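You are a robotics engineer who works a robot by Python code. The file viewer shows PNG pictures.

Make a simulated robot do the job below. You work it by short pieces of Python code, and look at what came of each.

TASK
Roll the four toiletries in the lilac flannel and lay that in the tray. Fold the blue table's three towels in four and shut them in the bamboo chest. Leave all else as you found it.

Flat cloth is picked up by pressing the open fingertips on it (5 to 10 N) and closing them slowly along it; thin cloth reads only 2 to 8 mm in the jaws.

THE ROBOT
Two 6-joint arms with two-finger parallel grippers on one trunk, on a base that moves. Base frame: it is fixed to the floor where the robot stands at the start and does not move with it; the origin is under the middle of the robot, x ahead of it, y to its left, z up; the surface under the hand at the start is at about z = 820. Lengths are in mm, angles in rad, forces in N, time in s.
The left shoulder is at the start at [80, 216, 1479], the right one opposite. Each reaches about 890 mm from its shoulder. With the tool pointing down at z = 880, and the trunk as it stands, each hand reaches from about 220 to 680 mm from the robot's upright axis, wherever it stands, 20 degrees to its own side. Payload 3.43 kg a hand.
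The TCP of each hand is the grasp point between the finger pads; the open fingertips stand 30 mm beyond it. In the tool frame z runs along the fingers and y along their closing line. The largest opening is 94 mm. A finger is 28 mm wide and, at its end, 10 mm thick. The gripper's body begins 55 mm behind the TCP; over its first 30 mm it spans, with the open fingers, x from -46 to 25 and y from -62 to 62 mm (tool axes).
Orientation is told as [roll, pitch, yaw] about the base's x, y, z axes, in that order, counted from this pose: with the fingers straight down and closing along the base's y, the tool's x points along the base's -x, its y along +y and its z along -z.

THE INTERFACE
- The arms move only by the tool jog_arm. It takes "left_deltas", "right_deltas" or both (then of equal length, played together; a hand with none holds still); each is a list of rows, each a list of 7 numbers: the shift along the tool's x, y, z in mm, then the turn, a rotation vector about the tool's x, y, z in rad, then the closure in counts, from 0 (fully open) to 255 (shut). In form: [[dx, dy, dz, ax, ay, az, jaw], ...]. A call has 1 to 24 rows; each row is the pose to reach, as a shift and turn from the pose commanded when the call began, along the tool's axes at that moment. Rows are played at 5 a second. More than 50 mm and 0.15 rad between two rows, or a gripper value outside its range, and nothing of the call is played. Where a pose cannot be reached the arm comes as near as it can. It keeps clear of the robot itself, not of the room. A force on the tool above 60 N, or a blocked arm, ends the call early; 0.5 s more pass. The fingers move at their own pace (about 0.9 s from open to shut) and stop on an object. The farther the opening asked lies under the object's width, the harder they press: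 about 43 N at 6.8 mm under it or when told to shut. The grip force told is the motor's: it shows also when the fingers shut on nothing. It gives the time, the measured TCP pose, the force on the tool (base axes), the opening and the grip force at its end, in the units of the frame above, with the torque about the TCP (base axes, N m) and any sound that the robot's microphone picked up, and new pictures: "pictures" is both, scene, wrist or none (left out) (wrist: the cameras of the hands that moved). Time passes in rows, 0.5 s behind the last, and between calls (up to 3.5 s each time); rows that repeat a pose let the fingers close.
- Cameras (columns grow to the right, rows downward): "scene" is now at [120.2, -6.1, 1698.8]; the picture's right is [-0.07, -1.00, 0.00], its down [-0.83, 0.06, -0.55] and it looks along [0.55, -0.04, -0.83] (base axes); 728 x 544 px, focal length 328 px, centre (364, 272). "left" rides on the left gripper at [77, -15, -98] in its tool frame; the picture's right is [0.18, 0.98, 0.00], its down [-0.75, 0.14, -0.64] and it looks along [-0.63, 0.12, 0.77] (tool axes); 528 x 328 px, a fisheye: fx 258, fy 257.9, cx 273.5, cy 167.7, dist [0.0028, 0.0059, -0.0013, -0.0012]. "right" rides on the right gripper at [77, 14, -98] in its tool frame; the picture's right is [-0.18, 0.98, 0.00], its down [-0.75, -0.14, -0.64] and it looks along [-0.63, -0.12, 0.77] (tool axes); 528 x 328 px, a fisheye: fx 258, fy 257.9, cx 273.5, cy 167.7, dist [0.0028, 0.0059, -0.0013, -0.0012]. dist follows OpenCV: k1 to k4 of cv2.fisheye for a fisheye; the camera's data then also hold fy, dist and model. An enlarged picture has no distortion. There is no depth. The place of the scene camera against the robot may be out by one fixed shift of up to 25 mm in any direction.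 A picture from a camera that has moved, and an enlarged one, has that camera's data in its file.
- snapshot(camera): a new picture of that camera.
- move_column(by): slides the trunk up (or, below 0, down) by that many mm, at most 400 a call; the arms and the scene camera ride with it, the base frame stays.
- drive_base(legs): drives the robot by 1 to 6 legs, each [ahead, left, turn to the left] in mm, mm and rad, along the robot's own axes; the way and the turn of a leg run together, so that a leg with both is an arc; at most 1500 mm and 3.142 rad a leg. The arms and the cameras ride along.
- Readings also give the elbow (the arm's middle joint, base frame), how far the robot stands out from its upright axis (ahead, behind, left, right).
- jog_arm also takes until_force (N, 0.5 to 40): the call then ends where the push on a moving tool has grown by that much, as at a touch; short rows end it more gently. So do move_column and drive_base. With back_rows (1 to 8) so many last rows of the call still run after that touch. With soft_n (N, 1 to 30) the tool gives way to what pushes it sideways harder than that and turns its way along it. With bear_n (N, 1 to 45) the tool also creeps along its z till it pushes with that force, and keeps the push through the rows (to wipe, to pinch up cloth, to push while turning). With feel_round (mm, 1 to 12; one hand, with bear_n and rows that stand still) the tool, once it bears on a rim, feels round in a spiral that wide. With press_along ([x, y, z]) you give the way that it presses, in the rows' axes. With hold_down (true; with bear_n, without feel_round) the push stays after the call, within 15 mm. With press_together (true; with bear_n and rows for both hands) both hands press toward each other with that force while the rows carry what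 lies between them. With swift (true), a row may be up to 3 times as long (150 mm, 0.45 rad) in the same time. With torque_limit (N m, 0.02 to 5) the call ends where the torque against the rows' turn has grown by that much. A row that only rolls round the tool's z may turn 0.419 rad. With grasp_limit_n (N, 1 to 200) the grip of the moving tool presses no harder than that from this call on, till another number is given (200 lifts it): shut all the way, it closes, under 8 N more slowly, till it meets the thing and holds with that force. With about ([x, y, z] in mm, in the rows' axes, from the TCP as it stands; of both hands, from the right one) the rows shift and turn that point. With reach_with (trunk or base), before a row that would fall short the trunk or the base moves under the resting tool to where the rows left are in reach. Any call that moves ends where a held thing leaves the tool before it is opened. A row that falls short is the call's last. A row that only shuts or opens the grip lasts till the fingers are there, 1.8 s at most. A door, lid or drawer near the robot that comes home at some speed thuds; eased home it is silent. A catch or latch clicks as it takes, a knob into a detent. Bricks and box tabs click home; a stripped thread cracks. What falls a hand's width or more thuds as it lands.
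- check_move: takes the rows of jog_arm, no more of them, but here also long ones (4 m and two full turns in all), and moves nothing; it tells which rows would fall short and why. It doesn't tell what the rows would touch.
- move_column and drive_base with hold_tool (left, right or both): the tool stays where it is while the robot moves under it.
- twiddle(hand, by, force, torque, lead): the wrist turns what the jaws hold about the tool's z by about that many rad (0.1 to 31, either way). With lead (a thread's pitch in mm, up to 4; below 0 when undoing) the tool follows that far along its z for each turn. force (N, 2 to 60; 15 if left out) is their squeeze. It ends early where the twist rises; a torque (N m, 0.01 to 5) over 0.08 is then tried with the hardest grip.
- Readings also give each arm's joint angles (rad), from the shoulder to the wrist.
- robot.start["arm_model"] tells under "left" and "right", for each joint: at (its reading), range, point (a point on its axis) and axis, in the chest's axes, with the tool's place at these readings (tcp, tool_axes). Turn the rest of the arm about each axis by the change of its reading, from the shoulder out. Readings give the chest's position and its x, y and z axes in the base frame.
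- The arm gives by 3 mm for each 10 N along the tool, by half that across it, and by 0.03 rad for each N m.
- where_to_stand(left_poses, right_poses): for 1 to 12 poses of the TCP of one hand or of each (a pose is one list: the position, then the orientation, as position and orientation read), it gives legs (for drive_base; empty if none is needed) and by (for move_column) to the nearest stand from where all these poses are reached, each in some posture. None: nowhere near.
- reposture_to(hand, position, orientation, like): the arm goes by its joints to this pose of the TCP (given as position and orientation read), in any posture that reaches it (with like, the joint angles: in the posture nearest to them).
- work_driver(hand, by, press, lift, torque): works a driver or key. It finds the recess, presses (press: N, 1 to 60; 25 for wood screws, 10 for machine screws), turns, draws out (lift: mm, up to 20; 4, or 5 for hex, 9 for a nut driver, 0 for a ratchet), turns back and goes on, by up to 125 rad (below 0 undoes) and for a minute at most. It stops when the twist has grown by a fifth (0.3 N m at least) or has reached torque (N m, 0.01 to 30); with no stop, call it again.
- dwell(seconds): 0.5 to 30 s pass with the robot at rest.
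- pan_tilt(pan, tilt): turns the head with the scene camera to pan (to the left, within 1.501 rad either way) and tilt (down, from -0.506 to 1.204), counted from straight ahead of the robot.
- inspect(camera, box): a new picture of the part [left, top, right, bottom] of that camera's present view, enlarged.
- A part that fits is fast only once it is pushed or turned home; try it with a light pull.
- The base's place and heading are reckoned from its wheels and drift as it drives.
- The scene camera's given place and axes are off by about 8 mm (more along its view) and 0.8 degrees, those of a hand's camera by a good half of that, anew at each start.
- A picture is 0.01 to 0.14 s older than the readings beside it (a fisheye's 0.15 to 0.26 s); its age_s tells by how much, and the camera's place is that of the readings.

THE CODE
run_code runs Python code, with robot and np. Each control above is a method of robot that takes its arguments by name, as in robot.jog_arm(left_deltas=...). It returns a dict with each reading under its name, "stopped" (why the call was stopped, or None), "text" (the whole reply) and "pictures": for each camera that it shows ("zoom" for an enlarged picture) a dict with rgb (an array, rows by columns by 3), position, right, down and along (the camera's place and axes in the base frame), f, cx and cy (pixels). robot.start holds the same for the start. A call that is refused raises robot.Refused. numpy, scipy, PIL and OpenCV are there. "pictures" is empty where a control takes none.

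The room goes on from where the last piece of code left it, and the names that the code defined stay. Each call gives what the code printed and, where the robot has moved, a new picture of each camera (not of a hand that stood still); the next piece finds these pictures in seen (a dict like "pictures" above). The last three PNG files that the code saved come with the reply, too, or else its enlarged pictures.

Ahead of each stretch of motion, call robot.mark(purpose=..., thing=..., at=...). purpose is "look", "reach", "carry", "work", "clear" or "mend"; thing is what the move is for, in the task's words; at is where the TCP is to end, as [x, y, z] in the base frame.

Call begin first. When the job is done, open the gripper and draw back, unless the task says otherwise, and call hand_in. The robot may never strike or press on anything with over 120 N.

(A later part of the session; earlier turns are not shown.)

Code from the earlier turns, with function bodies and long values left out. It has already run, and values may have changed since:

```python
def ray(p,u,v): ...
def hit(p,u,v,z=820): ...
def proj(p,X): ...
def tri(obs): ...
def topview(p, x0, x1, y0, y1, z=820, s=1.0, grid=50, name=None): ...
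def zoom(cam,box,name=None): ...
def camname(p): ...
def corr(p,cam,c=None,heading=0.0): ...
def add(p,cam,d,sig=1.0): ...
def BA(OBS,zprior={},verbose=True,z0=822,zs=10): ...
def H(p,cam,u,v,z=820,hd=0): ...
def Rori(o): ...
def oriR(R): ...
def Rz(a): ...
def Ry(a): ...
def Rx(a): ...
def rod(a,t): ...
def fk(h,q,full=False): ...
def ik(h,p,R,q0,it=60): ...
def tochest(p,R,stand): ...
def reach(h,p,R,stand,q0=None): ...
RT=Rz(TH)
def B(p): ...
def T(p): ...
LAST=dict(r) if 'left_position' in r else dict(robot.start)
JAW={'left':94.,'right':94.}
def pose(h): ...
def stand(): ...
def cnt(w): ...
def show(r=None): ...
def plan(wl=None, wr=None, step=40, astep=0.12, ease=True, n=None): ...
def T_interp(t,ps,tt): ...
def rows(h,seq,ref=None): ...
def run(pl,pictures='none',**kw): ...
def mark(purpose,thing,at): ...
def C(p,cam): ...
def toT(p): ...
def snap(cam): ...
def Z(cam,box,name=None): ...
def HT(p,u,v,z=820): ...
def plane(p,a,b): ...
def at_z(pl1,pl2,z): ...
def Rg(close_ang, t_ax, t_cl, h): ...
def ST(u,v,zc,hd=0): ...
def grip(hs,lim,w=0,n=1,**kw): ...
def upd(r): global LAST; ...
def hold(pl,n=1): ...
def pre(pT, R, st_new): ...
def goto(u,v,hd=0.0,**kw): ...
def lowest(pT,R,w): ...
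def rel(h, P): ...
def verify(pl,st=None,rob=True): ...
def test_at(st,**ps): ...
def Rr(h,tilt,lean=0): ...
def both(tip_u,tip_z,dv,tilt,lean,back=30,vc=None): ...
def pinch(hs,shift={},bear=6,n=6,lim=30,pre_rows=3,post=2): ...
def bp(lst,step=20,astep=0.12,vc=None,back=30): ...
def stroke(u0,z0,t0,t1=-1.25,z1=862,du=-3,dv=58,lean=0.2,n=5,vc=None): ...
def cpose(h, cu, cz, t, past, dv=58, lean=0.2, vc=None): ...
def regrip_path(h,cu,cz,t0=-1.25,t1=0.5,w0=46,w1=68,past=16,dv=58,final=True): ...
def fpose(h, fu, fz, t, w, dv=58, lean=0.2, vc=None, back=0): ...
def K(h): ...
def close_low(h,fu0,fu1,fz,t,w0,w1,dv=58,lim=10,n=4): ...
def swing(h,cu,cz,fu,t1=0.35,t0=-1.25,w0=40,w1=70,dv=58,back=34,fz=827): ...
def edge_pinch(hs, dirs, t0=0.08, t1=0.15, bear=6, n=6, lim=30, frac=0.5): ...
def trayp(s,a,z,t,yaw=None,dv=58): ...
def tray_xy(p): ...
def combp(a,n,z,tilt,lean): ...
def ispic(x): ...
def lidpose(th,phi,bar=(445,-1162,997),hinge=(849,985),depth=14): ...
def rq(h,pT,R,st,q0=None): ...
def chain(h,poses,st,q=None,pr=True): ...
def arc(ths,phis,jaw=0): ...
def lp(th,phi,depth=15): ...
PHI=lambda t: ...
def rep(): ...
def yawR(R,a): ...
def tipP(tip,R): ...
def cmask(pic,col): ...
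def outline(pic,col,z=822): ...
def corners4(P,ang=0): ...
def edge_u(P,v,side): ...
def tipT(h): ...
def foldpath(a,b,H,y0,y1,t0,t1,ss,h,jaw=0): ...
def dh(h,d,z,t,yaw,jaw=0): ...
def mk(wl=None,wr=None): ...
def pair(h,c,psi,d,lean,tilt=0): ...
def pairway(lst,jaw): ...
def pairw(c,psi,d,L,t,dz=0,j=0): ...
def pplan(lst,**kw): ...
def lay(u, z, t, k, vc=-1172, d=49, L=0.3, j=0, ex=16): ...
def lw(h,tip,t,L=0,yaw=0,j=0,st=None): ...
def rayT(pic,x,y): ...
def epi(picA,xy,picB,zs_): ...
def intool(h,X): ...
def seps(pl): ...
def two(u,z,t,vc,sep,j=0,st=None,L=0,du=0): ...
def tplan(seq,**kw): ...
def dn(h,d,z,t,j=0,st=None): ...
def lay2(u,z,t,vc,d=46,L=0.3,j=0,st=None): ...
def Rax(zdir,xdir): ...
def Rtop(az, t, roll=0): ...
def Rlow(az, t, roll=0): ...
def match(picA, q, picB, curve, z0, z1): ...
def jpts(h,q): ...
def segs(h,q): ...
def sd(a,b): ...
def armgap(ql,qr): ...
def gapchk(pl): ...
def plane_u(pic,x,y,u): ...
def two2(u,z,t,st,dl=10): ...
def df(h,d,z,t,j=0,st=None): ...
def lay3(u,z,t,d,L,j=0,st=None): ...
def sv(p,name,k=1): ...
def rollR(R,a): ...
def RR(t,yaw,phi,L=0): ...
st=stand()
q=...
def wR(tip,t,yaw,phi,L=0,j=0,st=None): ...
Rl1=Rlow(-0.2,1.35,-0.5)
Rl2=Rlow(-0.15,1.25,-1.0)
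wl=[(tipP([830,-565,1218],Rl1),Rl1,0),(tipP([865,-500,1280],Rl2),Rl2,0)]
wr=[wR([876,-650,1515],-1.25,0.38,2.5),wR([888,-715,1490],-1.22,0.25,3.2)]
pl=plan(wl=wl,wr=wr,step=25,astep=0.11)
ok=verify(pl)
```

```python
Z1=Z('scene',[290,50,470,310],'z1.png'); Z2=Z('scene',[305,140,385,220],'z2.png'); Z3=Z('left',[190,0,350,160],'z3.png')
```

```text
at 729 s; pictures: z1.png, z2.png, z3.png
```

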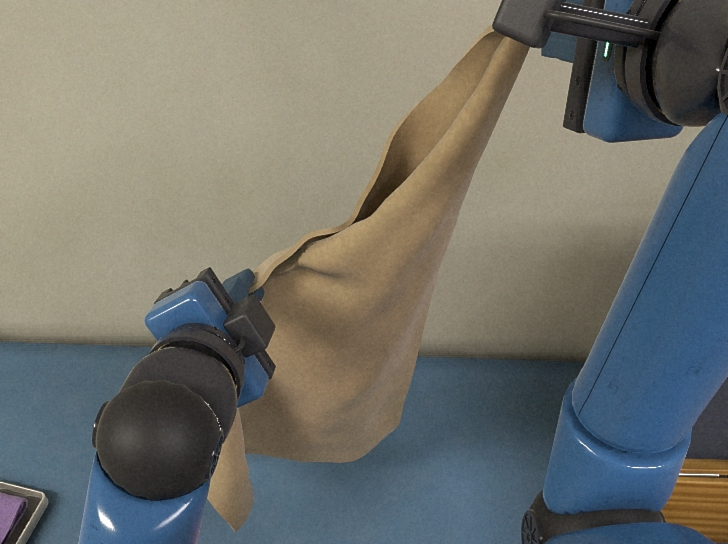

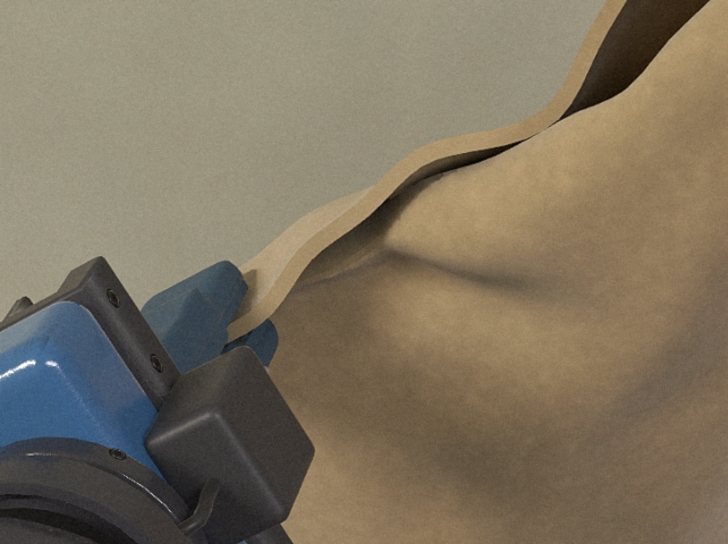

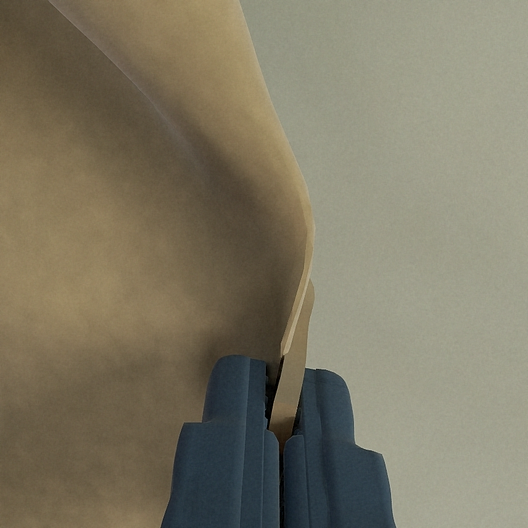

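```python
Rl1=Rlow(-0.6,1.35,-0.55); Rl2=Rlow(-1.25,1.45,0)
wl=[(tipP([868,-548,1232],Rl1),Rl1,0),(tipP([880,-604,1201],Rl2),Rl2,0,16)]
wr=[wR([884,-680,1512],-1.24,0.3,3.15),wR([880,-650,1527],-1.25,0.35,3.1,0,0,16)]
pl=plan(wl=wl,wr=wr,step=22,astep=0.1); ok=verify(pl); gapchk(pl); print(seps(pl))
if ok:
    mark('mend','beige towel',wl[-1][0]); r=run(hold(pl,3)); show()
    Z1=Z('scene',[310,160,470,320],'z1.png'); Z3=Z('left',[190,0,350,160],'z3.png')
```

```text
left 15 rows; margin 0.24 maxjump 0.14 bad [] q [-0.07  0.28  0.    1.62  1.32 -1.25 -1.17]
right 15 rows; margin 0.07 maxjump 0.02 bad [] q [-0.17  0.83  0.    2.36  0.17 -1.94  1.54]
arm gap (7, [(293, 'hand', 'fore'), (293, 'hand', 'upper'), (342, 'fore', 'fore')]) end (305, 'hand', 'fore')
[301, 302, 303, 305, 308, 310, 312, 315, 318, 321, 324, 326, 328, 329, 329]
t 733.3 stopped None | stand T [ 281. -567.] hd 0.004 zc 1499.4
  left T [ 870.5 -575.6 1205. ] z [ 0.32 -0.94 -0.12] y [ 0.95  0.32 -0.  ] F [-4.1  1.5 -1.5] w 5.3 g 26.9
  right T [ 853.4 -659.6 1536.9] z [ 0.89  0.33 -0.32] y [0.28 0.15 0.95] F [-1.5  1.  -2.9] w 3.1 g 23.8
  >> stops so far: 2
at 734 s; pictures: scene, right, left, z1.png, z3.png
```

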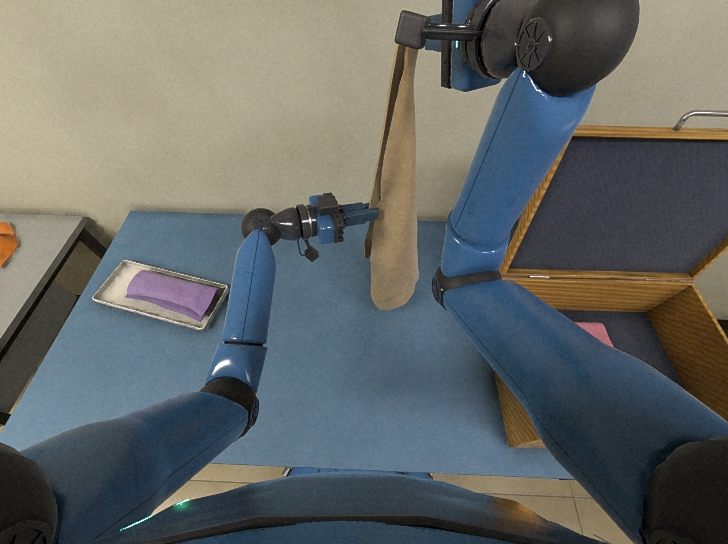

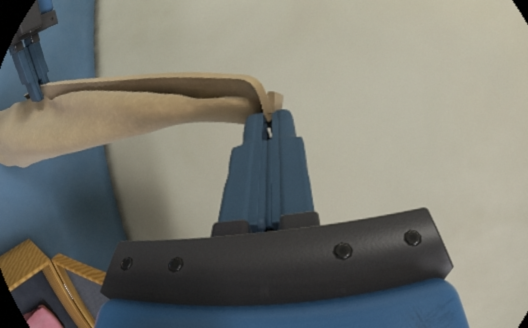

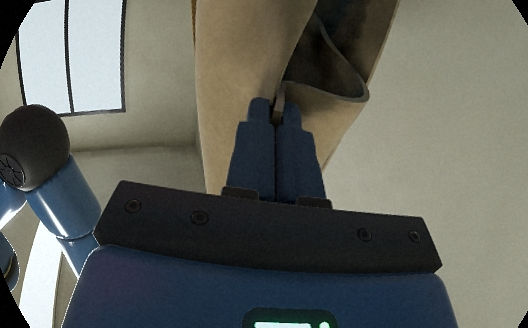

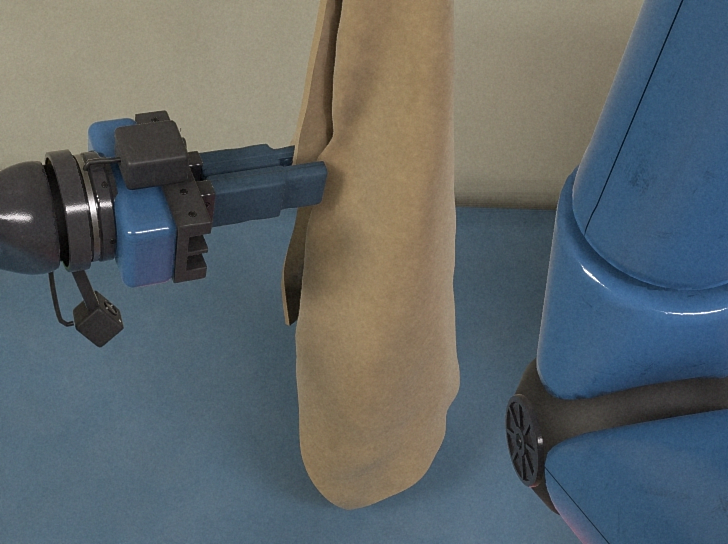

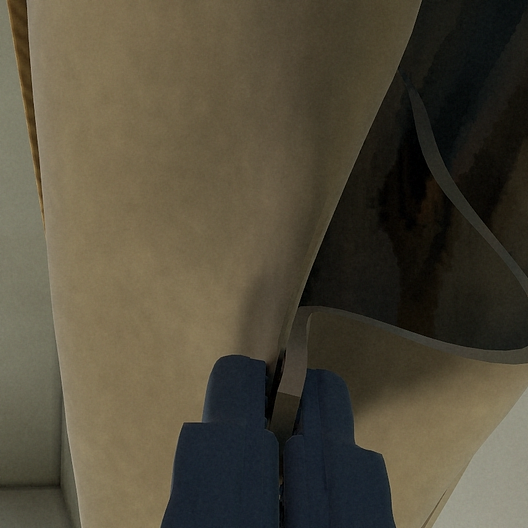

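```python
p,R=pose('left')
pl={'left':[(p,R,16)]*3}
r=run(pl); show()
Z1=Z('scene',[340,180,420,260],'z1.png'); Z3=Z('left',[200,30,340,170],'z3.png')
```

```text
t 742.7 stopped None | stand T [ 281. -567.] hd 0.004 zc 1499.4
  left T [ 870.4 -575.6 1204.8] z [ 0.32 -0.94 -0.12] y [ 0.95  0.32 -0.  ] F [-3.5  1.7 -1.9] w 16.4 g 0.1
  right T [ 853.7 -659.5 1536.9] z [ 0.89  0.33 -0.32] y [0.28 0.15 0.95] F [-1.5  1.3 -1.9] w 3.1 g 23.5
  >> stops so far: 2
at 743 s; pictures: scene, left, z1.png, z3.png
```

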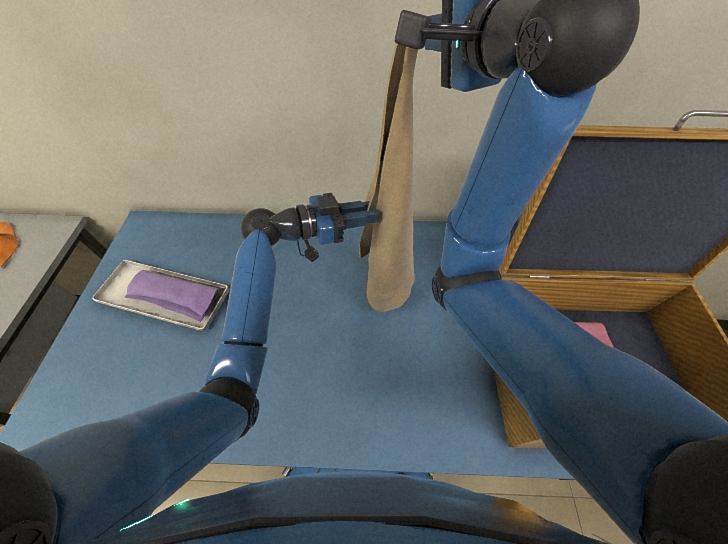

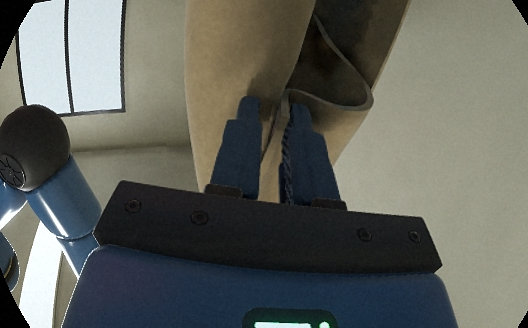

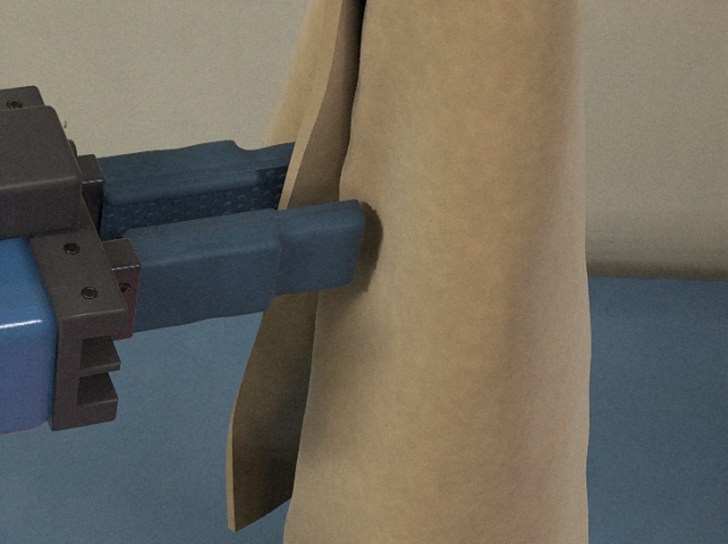

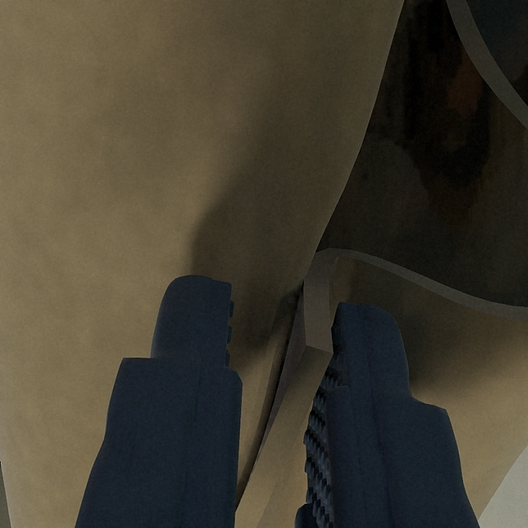

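```python
Z1=Z('scene',[340,180,420,260],'z1.png'); Z3=Z('left',[200,30,340,170],'z3.png'); Z2=Z('right',[0,50,90,140],'z2.png')
p,R=pose('left')
for z in (10,20,30):
    print(z,np.round(proj(Z1,T(p+R@np.array([-14,0,z])))),np.round(proj(Z3,T(p+R@np.array([16,5,z])))))
```

```text
10 [[285. 183.]] [[330. 365.]]
20 [[316. 179.]] [[327. 332.]]
30 [[347. 175.]] [[324. 303.]]
at 745 s; pictures: z1.png, z3.png, z2.png
```

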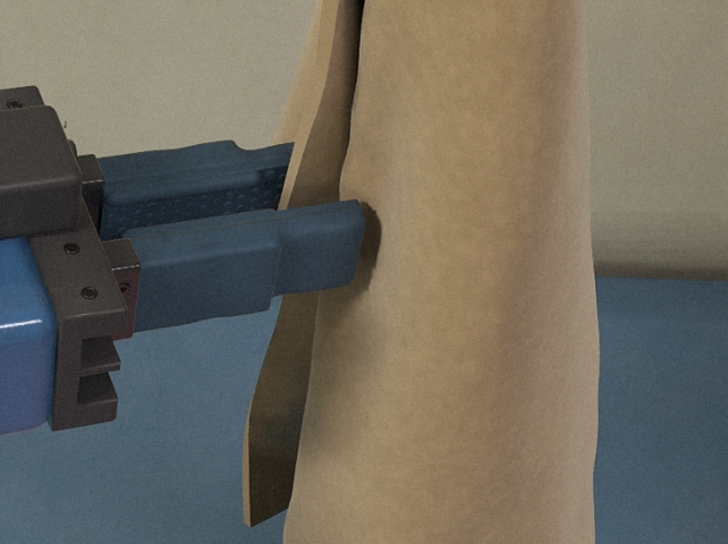

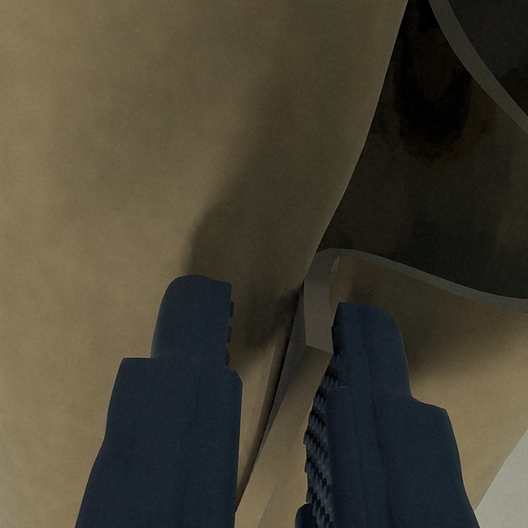

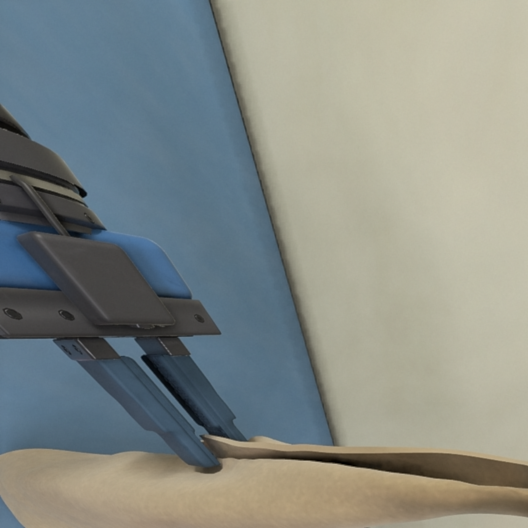

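```python
c0=cnt(16); c1=cnt(0)
r=upd(robot.jog_arm(left_deltas=[[0,0,-3,0,0,0,c0],[0,-2,-3,0,0,0,c1],[0,-6,-3,0,0,0,c1]]+[[0,-6.5,-3,0,0,0,c1]]*3,grasp_limit_n=30)); JAW['left']=0; show()
Z1=Z('scene',[340,180,420,260],'z1.png'); Z3=Z('left',[200,30,340,170],'z3.png'); Z2=Z('right',[0,50,90,140],'z2.png')
```

```text
t 745.9 stopped None | stand T [ 281. -567.] hd 0.004 zc 1499.4
  left T [ 864.  -574.8 1204.6] z [ 0.31 -0.94 -0.12] y [ 0.95  0.31 -0.01] F [-1.9  1.4 -1. ] w 5.6 g 32.3
  right T [ 853.9 -659.4 1536.8] z [ 0.89  0.33 -0.32] y [0.28 0.15 0.95] F [-1.5  1.3 -1.9] w 3.1 g 23.3
  >> stops so far: 2
at 746 s; pictures: scene, left, z1.png, z3.png, z2.png
```

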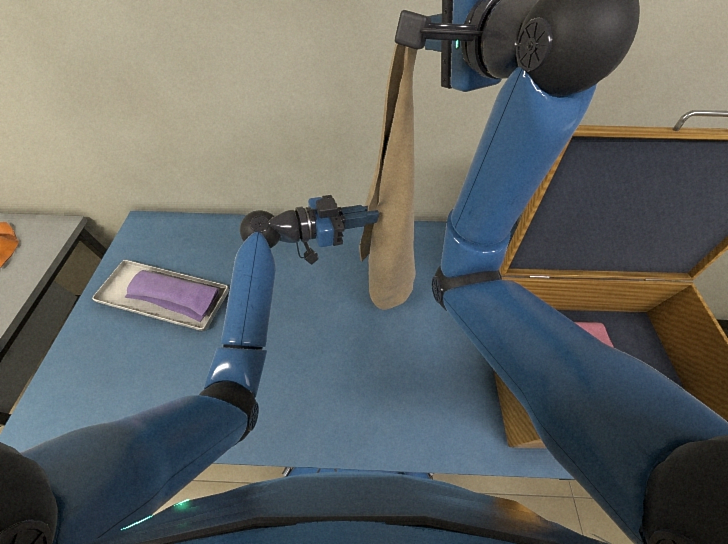

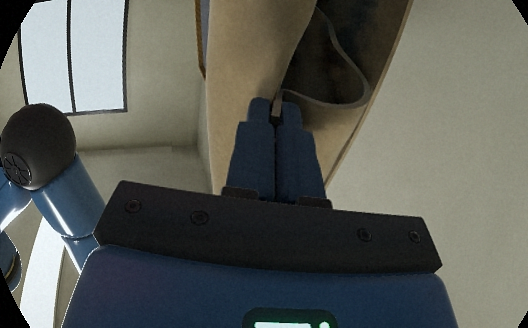

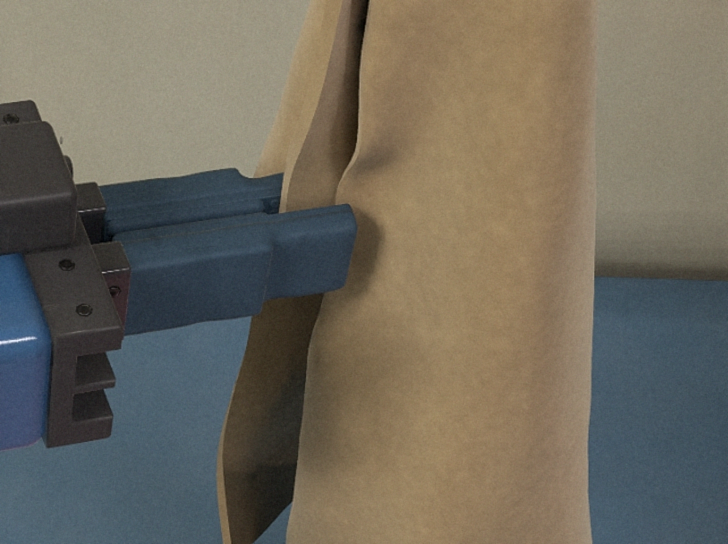

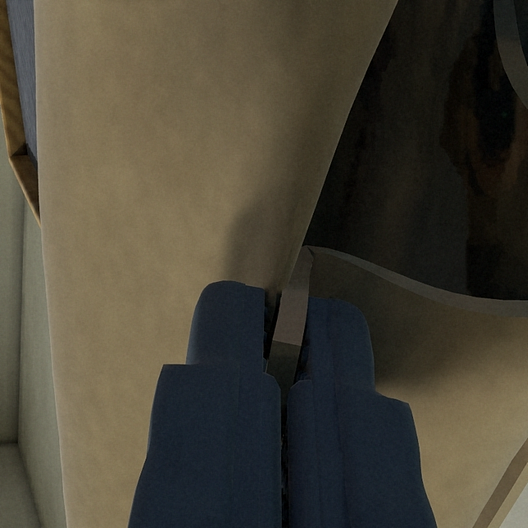

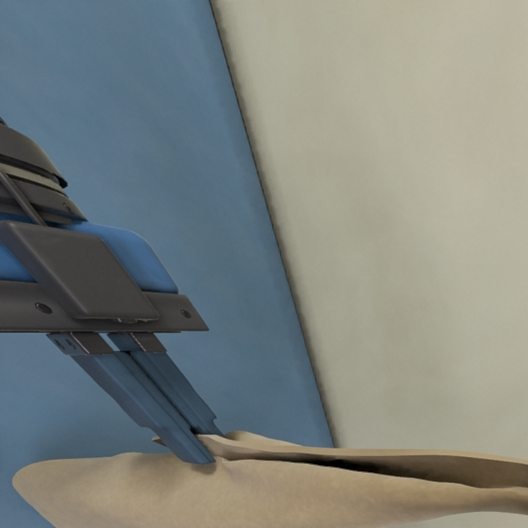

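```python
p,R=pose('left'); tp=tipT('left'); print(tp)
zt=RT.T@R[:,2]; yt=RT.T@R[:,1]
mid=tp-10*zt+3*yt           # middle of the flap's part between the pads
Rn=Rlow(-0.8,1.45,0); zn=RT.T@Rn[:,2]
tipn=mid+4*zn
wl=[(T(p),R,18),(tipP(tipn,Rn),Rn,18)]
pl=plan(wl=wl,astep=0.09); ok=verify(pl); gapchk(pl); print(tipn)
if ok:
    pl['left']=[(p,R,18)]*2+pl['left'][1:]
    mark('mend','beige towel',wl[-1][0]); r=run(hold(pl,4)); show()
    Z1=Z('scene',[340,180,420,260],'z1.png'); Z3=Z('left',[200,30,340,170],'z3.png'); Z2=Z('right',[0,50,90,140],'z2.png')
```

```text
[ 873.30801671 -603.09695375 1200.958665  ]
left 7 rows; margin 0.64 maxjump 0.11 bad [] q [-0.22  0.05  0.    1.92  0.9  -0.77 -0.81]
arm gap (6, [(268, 'hand', 'fore'), (268, 'hand', 'upper'), (313, 'fore', 'fore')]) end (268, 'hand', 'fore')
[ 875.83579305 -595.57684254 1201.67440003]
t 751.4 stopped None | stand T [ 281. -567.] hd 0.004 zc 1499.4
  left T [ 854.7 -574.6 1205.7] z [ 0.69 -0.71 -0.12] y [0.72 0.7  0.01] F [-1.7  2.6 -0.9] w 17.7 g 0.1
  right T [ 853.4 -659.6 1537. ] z [ 0.89  0.33 -0.32] y [0.28 0.15 0.95] F [-0.1  2.6 -1.8] w 3.1 g 23.9
  >> stops so far: 2
at 752 s; pictures: scene, left, z1.png, z3.png, z2.png
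```

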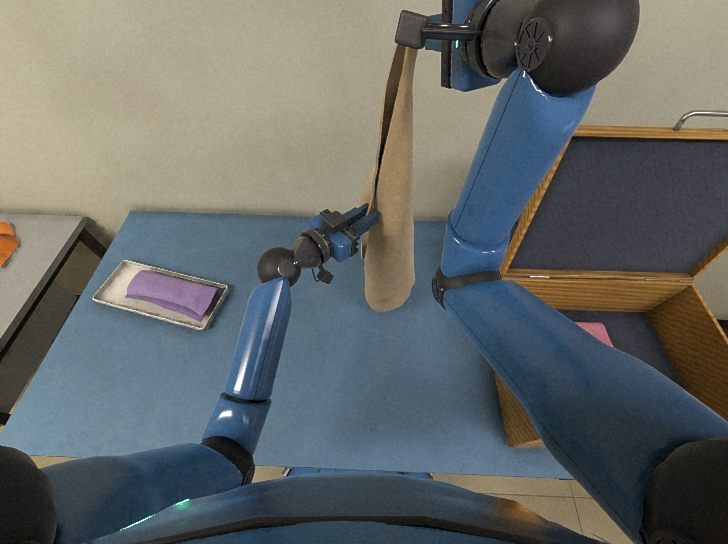

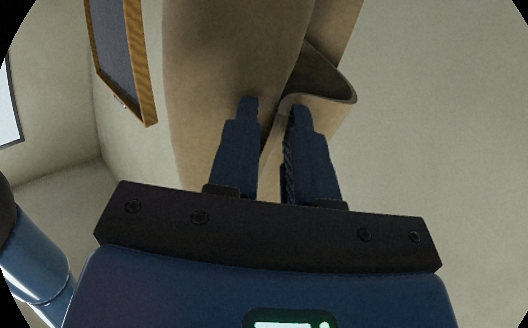

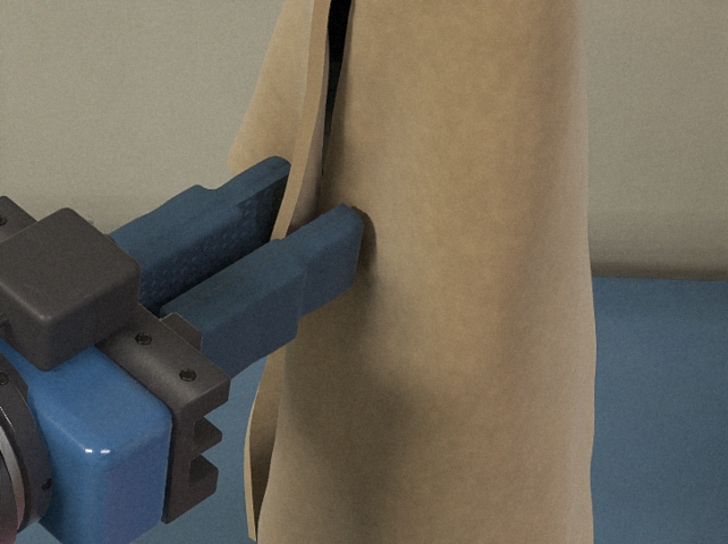

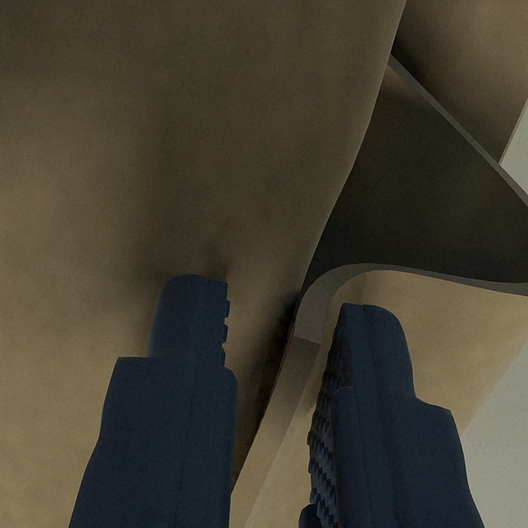

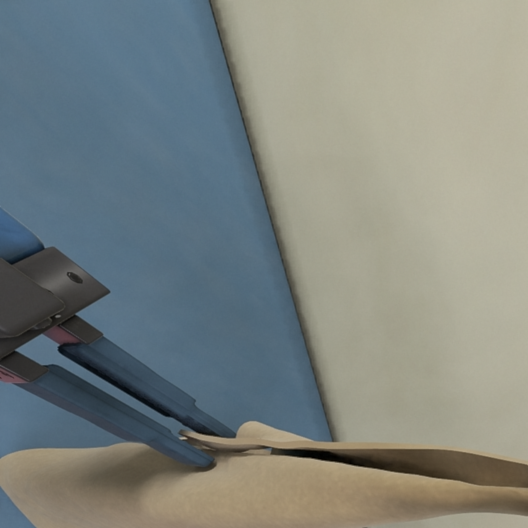

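```python
p,R=pose('left')
d=B([-9,18,0.])
pl={'left':[(p+d*s,R,18) for s in (0.2,0.45,0.7,0.9,1.0)]}
mark('mend','beige towel',T(p+d)); r=run(pl); r=upd(robot.dwell(seconds=3)); show()
Z1=Z('scene',[330,170,420,260],'z1.png'); Z3=Z('left',[200,30,340,170],'z3.png'); Z2=Z('right',[0,40,90,130],'z2.png')
```

```text
t 756.4 stopped None | stand T [ 281. -567.] hd 0.004 zc 1499.4
  left T [ 845.6 -556.2 1205.4] z [ 0.69 -0.71 -0.12] y [0.72 0.7  0.01] F [-2.1  1.2 -0.6] w 17.7 g 0.2
  right T [ 853.7 -659.5 1536.9] z [ 0.89  0.33 -0.32] y [0.28 0.15 0.95] F [-0.1  2.7 -1.8] w 3.1 g 23.7
  >> stops so far: 2
at 757 s; pictures: scene, left, z1.png, z3.png, z2.png
```

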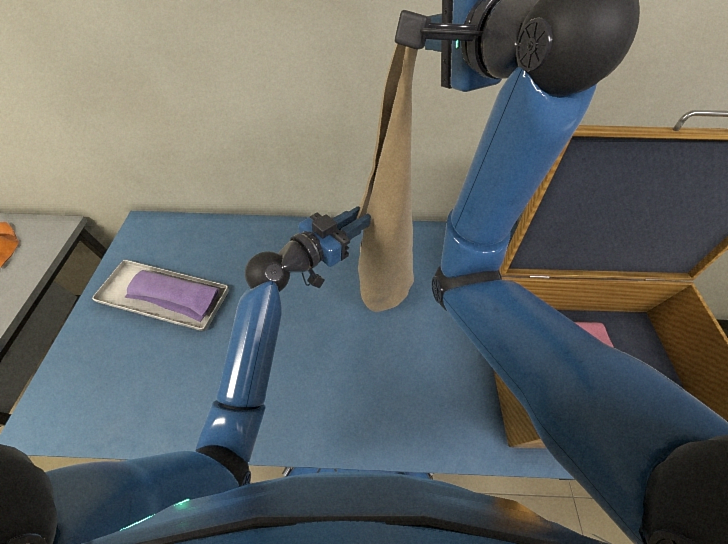

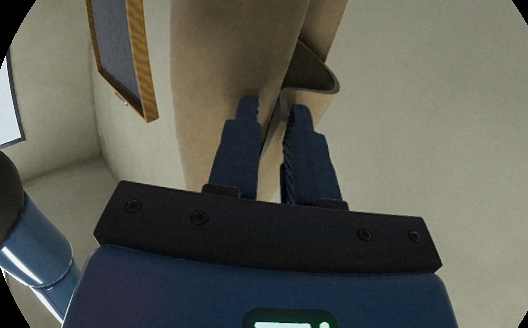

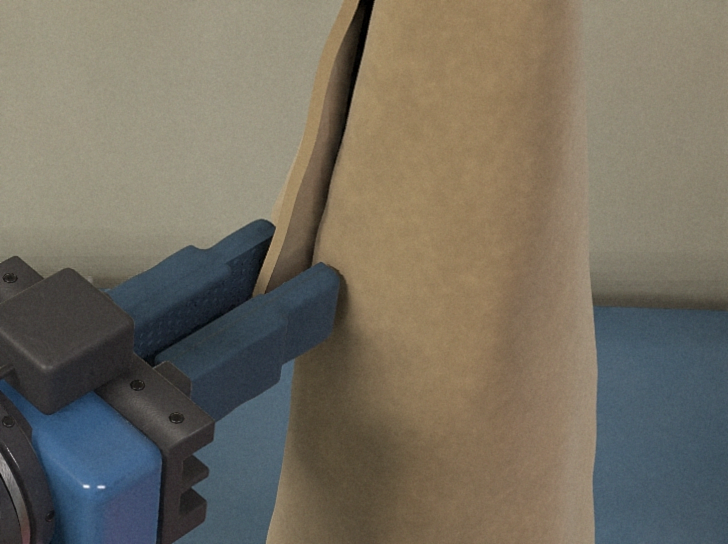

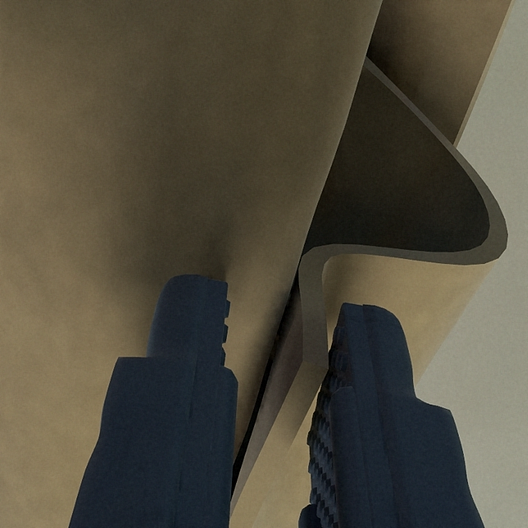

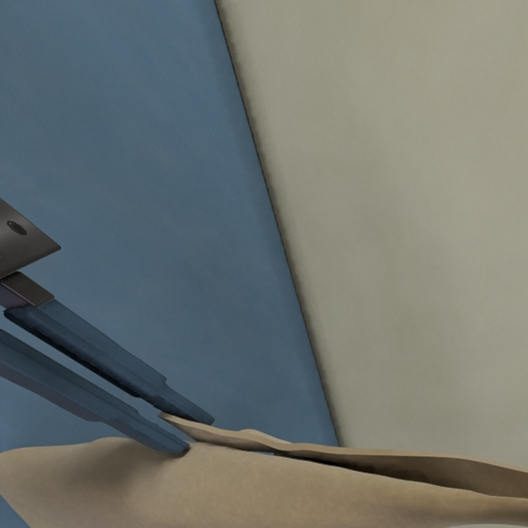

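```python
p,R=pose('left')
d=B([-7,17,0.])
pl={'left':[(p+d*s,R,18) for s in (0.2,0.45,0.7,0.9,1.0)]}
mark('mend','beige towel',T(p+d)); r=run(pl); r=upd(robot.dwell(seconds=3)); show()
Z1=Z('scene',[325,170,415,260],'z1.png'); Z3=Z('left',[200,30,340,170],'z3.png'); Z2=Z('right',[0,30,90,120],'z2.png')
```

```text
t 761.1 stopped None | stand T [ 281. -567.] hd 0.004 zc 1499.4
  left T [ 838.5 -539.5 1205.5] z [ 0.69 -0.71 -0.12] y [0.72 0.7  0.01] F [-1.9  1.7 -1.3] w 17.7 g 0.0
  right T [ 853.7 -659.5 1536.9] z [ 0.89  0.33 -0.32] y [0.28 0.15 0.95] F [-0.2  2.6 -1.8] w 3.1 g 23.2
  >> stops so far: 2
at 761 s; pictures: scene, left, z1.png, z3.png, z2.png
```

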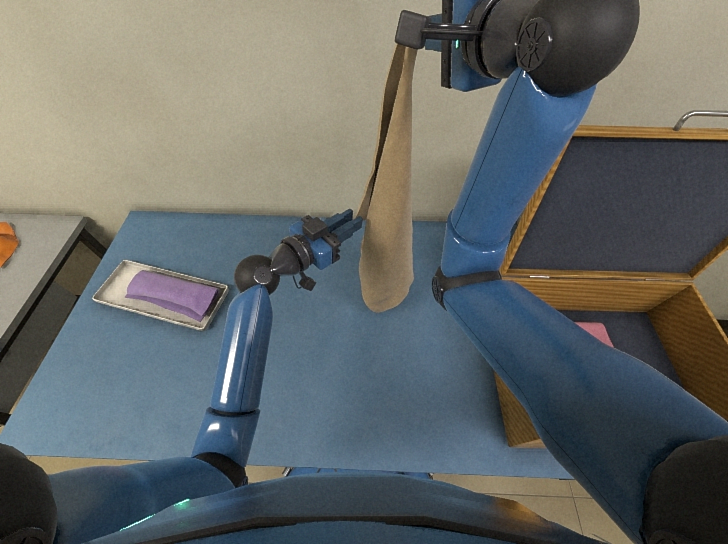

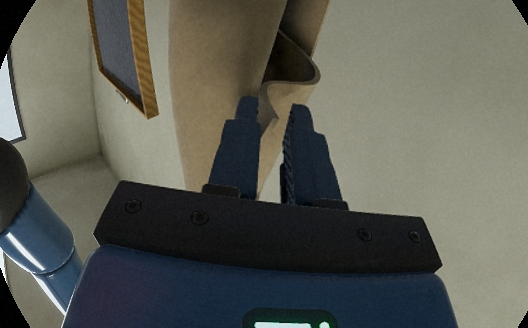

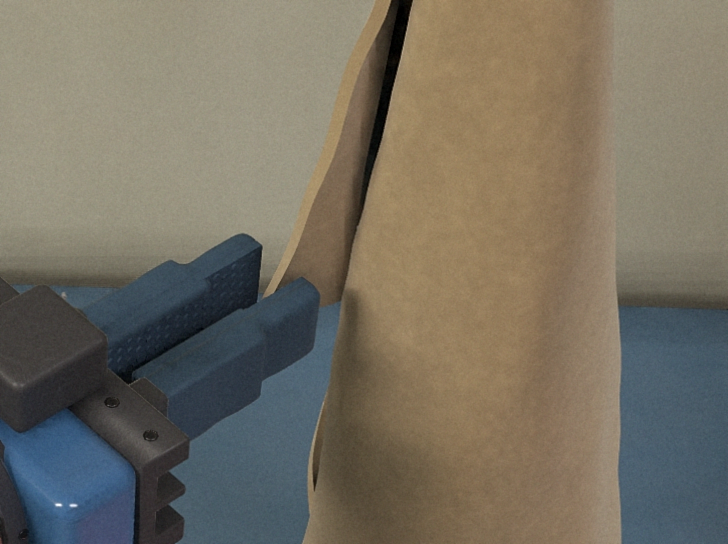

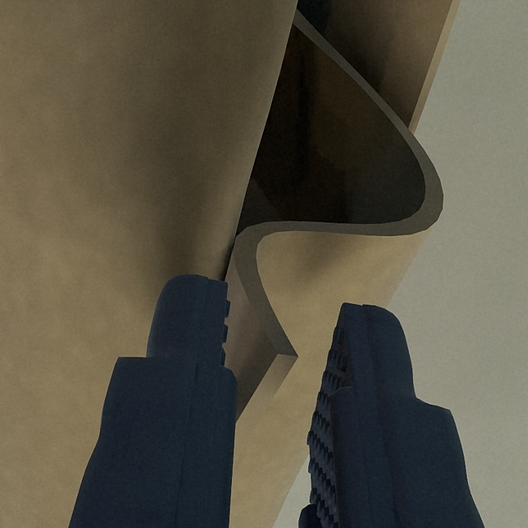

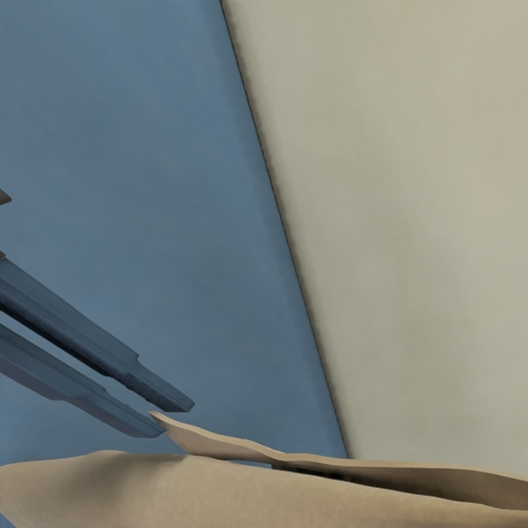

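```python
X,e=tri([(Z2,152,413),(Z3,286,355)]); print('B',np.round(X,1),e,intool('left',X))
X2,e=tri([(Z1,340,300),(Z3,246,236)]); print('bend',np.round(X2,1),e,intool('left',X2))
edgeS=[(262,305),(275,283),(300,220),(325,150),(350,75)]
for q in [(275,378),(255,410),(238,445)]:
    m=match(Z3,q,Z1,edgeS,1150,1400); print('edge',m,intool('left',m[0]))
p,R=pose('left')
for c in ([-14,9,30],[-14,-9,30],[14,9,30],[14,-9,30]):
    print(c,np.round(proj(Z1,T(p+R@np.array(c)))),np.round(proj(Z2,T(p+R@np.array(c)))),np.round(proj(Z3,T(p+R@np.array(c)))))
```

```text
B [ 855.3 -556.5 1194.3] [array([ 0.2, -0.2]), array([-1. , -0.6])] [ 8.3  0.1 25. ]
bend [ 869.  -582.4 1184.3] [array([0.6, 0.6]), array([1.2, 1. ])] [14.7 -8.  54.2]
edge (array([ 853.6, -556.2, 1198. ]), np.float64(2.9)) [ 4.7 -0.8 23.2]
edge (array([ 850. , -556.1, 1203. ]), np.float64(1.3)) [ 0.1 -3.3 20. ]
edge (array([ 851.7, -559.9, 1212. ]), np.float64(0.4)) [-9.3 -4.7 22.8]
[-14, 9, 30] [[264. 241.]] [[190. 412.]] [[309. 454.]]
[-14, -9, 30] [[300. 270.]] [[171. 428.]] [[212. 439.]]
[14, 9, 30] [[258. 302.]] [[167. 412.]] [[345. 318.]]
[14, -9, 30] [[293. 331.]] [[148. 427.]] [[236. 299.]]
at 761 s; pictures: none, as the robot has not moved
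```

```python
c0=cnt(18); c1=cnt(0)
p,R=pose('left'); mark('reach','beige towel',T(p+R@np.array([-3,-1,8])))
r=upd(robot.jog_arm(left_deltas=[[-1.5,-0.5,4,0,0,0,c0],[-3,-1,8,0,0,0,c0]]+[[-3,-1,8,0,0,0,c1]]*4,grasp_limit_n=30)); JAW['left']=0; show()
Z1=Z('scene',[325,170,415,260],'z1.png'); Z3=Z('left',[200,30,340,170],'z3.png'); Z2=Z('right',[0,30,90,120],'z2.png')
```

```text
t 763.7 stopped None | stand T [ 281. -567.] hd 0.004 zc 1499.4
  left T [ 843.9 -545.9 1207.4] z [ 0.69 -0.71 -0.12] y [0.72 0.7  0.  ] F [-2.8  2.9  1.2] w 2.5 g 26.4
  right T [ 853.7 -659.5 1536.9] z [ 0.89  0.33 -0.32] y [0.28 0.15 0.95] F [-0.2  2.6 -1.8] w 3.1 g 23.2
  >> stops so far: 2
at 764 s; pictures: scene, left, z1.png, z3.png, z2.png
```

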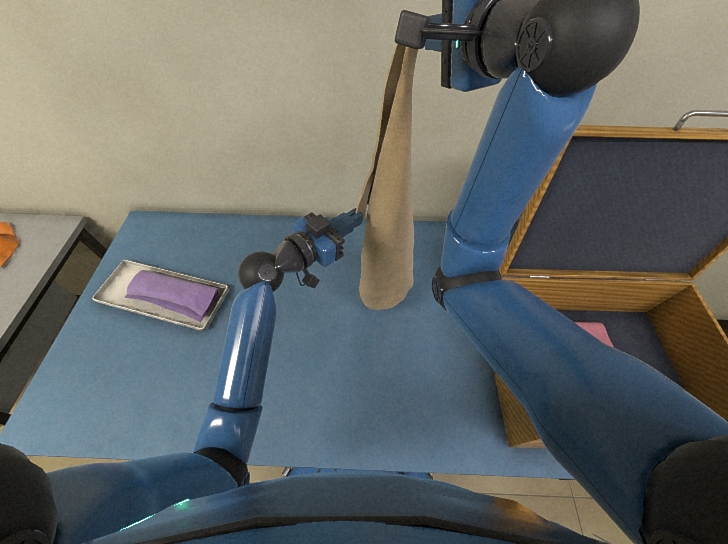

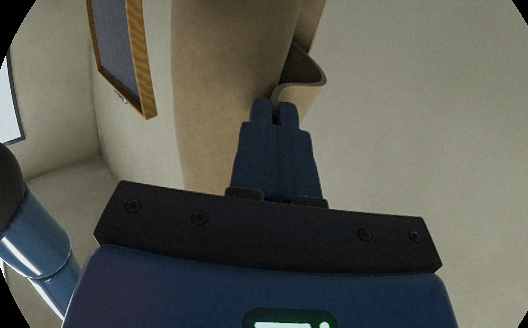

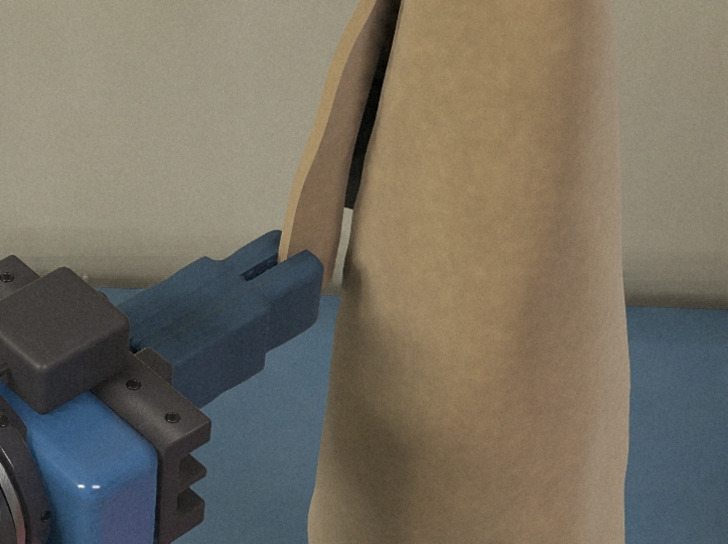

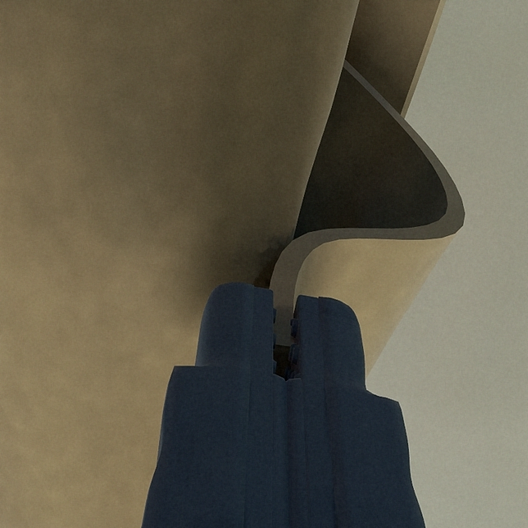

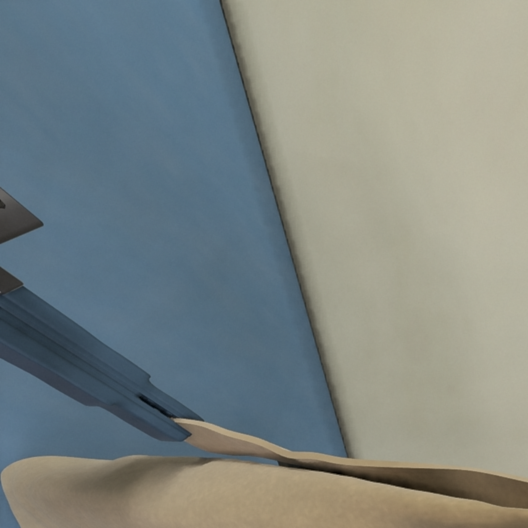

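```python
Rl1=Rlow(-0.55,1.35,-0.55); Rl2=Rlow(-0.3,1.22,-1.1)
wl=[(tipP([880,-515,1260],Rl1),Rl1,0),(tipP([905,-485,1350],Rl2),Rl2,0),lw('left',[930,-475,1450],-1.1,0,-0.1)]
wr=[wR([897,-700,1510],-1.22,0.25,3.5),wR([915,-752,1480],-1.17,0.15,3.9),wR([930,-785,1450],-1.1,0.08,4.25)]
pl=plan(wl=wl,wr=wr,step=25,astep=0.11); ok=verify(pl); gapchk(pl); print(seps(pl))
if ok:
    mark('work','beige towel',wl[-1][0]); r=run(pl); show()
```

```text
left 16 rows; margin 0.19 maxjump 0.11 bad [] q [-0.28  0.73  0.    2.19 -0.16 -1.82 -1.53]
right 16 rows; margin 0.07 maxjump 0.08 bad [] q [ 0.06  0.72  0.    2.24  0.13 -1.86  2.65]
arm gap (1, [(297, 'hand', 'fore'), (297, 'hand', 'upper'), (348, 'fore', 'fore')]) end (326, 'hand', 'hand')
[333, 329, 324, 320, 315, 311, 307, 303, 301, 299, 297, 297, 298, 301, 307, 310]
t 767.6 stopped None | stand T [ 281. -567.] hd 0.004 zc 1499.4
  left T [ 902.1 -471.5 1463.8] z [ 0.89 -0.09 -0.46] y [ 0.45 -0.04  0.89] F [-2.2  3.9 -3.8] w 2.5 g 26.6
  right T [ 902.6 -787.5 1463.3] z [ 0.89  0.07 -0.45] y [ 0.27 -0.87  0.4 ] F [-2.9  0.9 -3.1] w 3.1 g 23.9
  >> stops so far: 2
at 768 s; pictures: scene, right, left
```

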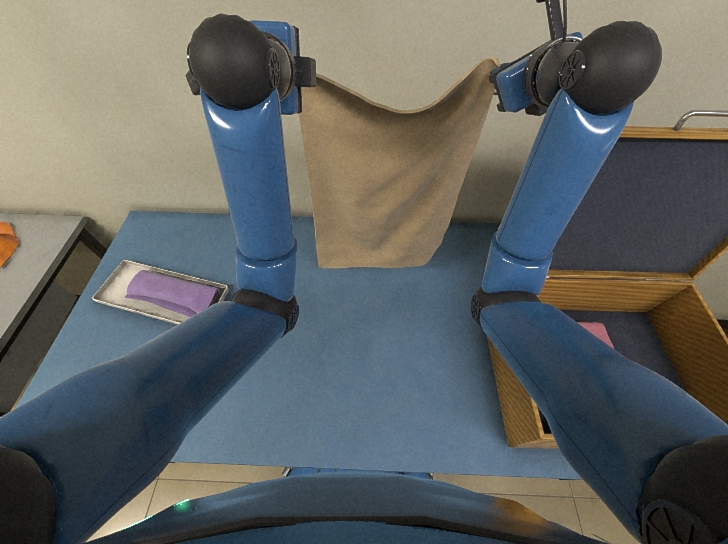

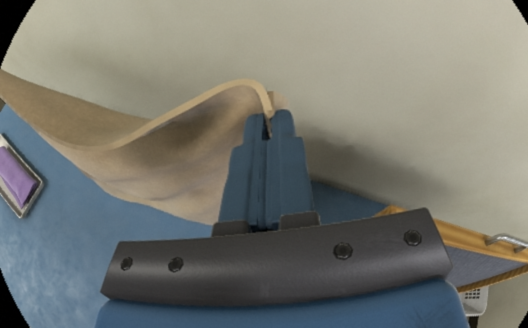

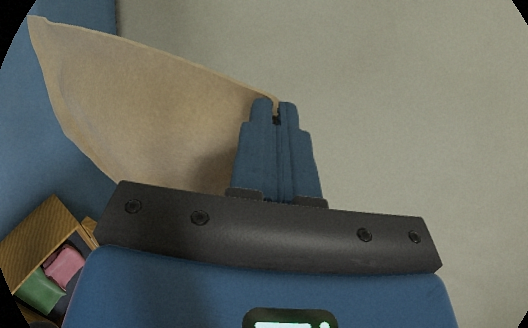

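```python
Z1=Z('scene',[285,40,525,290],'z1.png'); Z2=Z('right',[190,50,330,190],'z2.png'); Z3=Z('left',[0,0,200,200],'z3.png')
```

```text
at 771 s; pictures: z1.png, z2.png, z3.png
```

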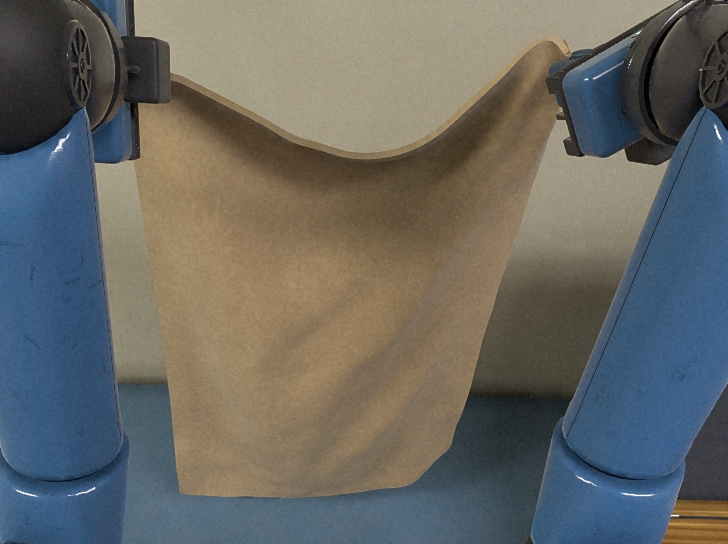

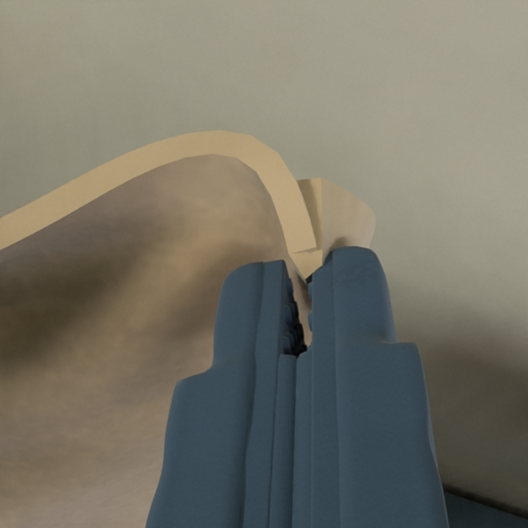

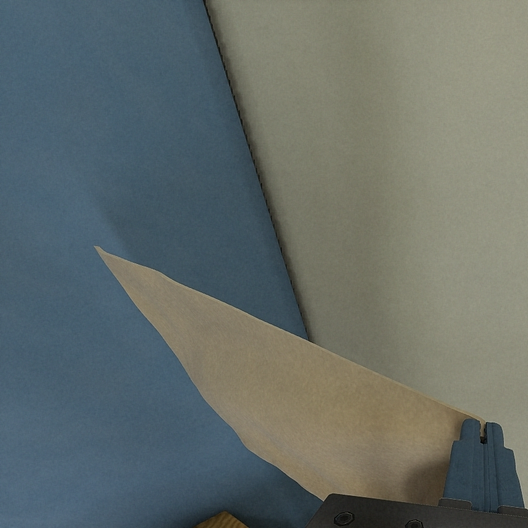

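```python
X,e=tri([(Z1,180,493),(Z3,96,247)]); print('lower left',np.round(X,1),e,np.linalg.norm(X-tipT('left')))
Rc=snap('right'); S=snap('scene')
top=[(172,78),(230,105),(290,138),(330,152),(370,157),(410,150),(450,125),(500,80),(530,50),(548,40),(565,48)]
P_=[]
for q in [(20,95),(40,128),(60,143),(85,148),(110,145),(140,130),(180,108),(215,88),(240,81),(258,86),(268,102),(272,118)]:
    m=match(Rc,q,Z1,top,1330,1490); print(q,m); P_.append(m[0])
print([np.round(plane_u(Z1,x,y,X[0])) for x,y in [(300,497),(410,486),(450,445)]])
sv(Rc,'r.png',2)
```

```text
lower left [ 947.2 -450.6  887.9] [array([ 0.9, -0.5]), array([-2.1, -1.6])] 563.0281794183596
(20, 95) (array([ 918. , -568.1, 1419.5]), np.float64(0.7))
(40, 128) (array([ 899. , -608.6, 1413. ]), np.float64(0.3))
(60, 143) (array([ 893.9, -635.4, 1411.5]), np.float64(0.4))
(85, 148) (array([ 897.1, -659.2, 1411. ]), np.float64(0.4))
(110, 145) (array([ 904.8, -678.9, 1412.5]), np.float64(0.1))
(140, 130) (array([ 923. , -695.3, 1411.5]), np.float64(0.2))
(180, 108) (array([ 958.1, -712.2, 1398. ]), np.float64(0.2))
(215, 88) (array([ 999. , -729.7, 1383.5]), np.float64(0.2))
(240, 81) (array([ 955.3, -756.5, 1453. ]), np.float64(0.1))
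(258, 86) (array([ 942.5, -768.2, 1468. ]), np.float64(0.3))
(268, 102) (array([ 933.9, -775.9, 1468. ]), np.float64(0.4))
(272, 118) (array([ 924.1, -779.9, 1469. ]), np.float64(10.6))
[array([ 947., -616.,  880.]), array([ 947., -764.,  910.]), array([ 947., -799., 1002.])]
at 773 s; pictures: r.png
```

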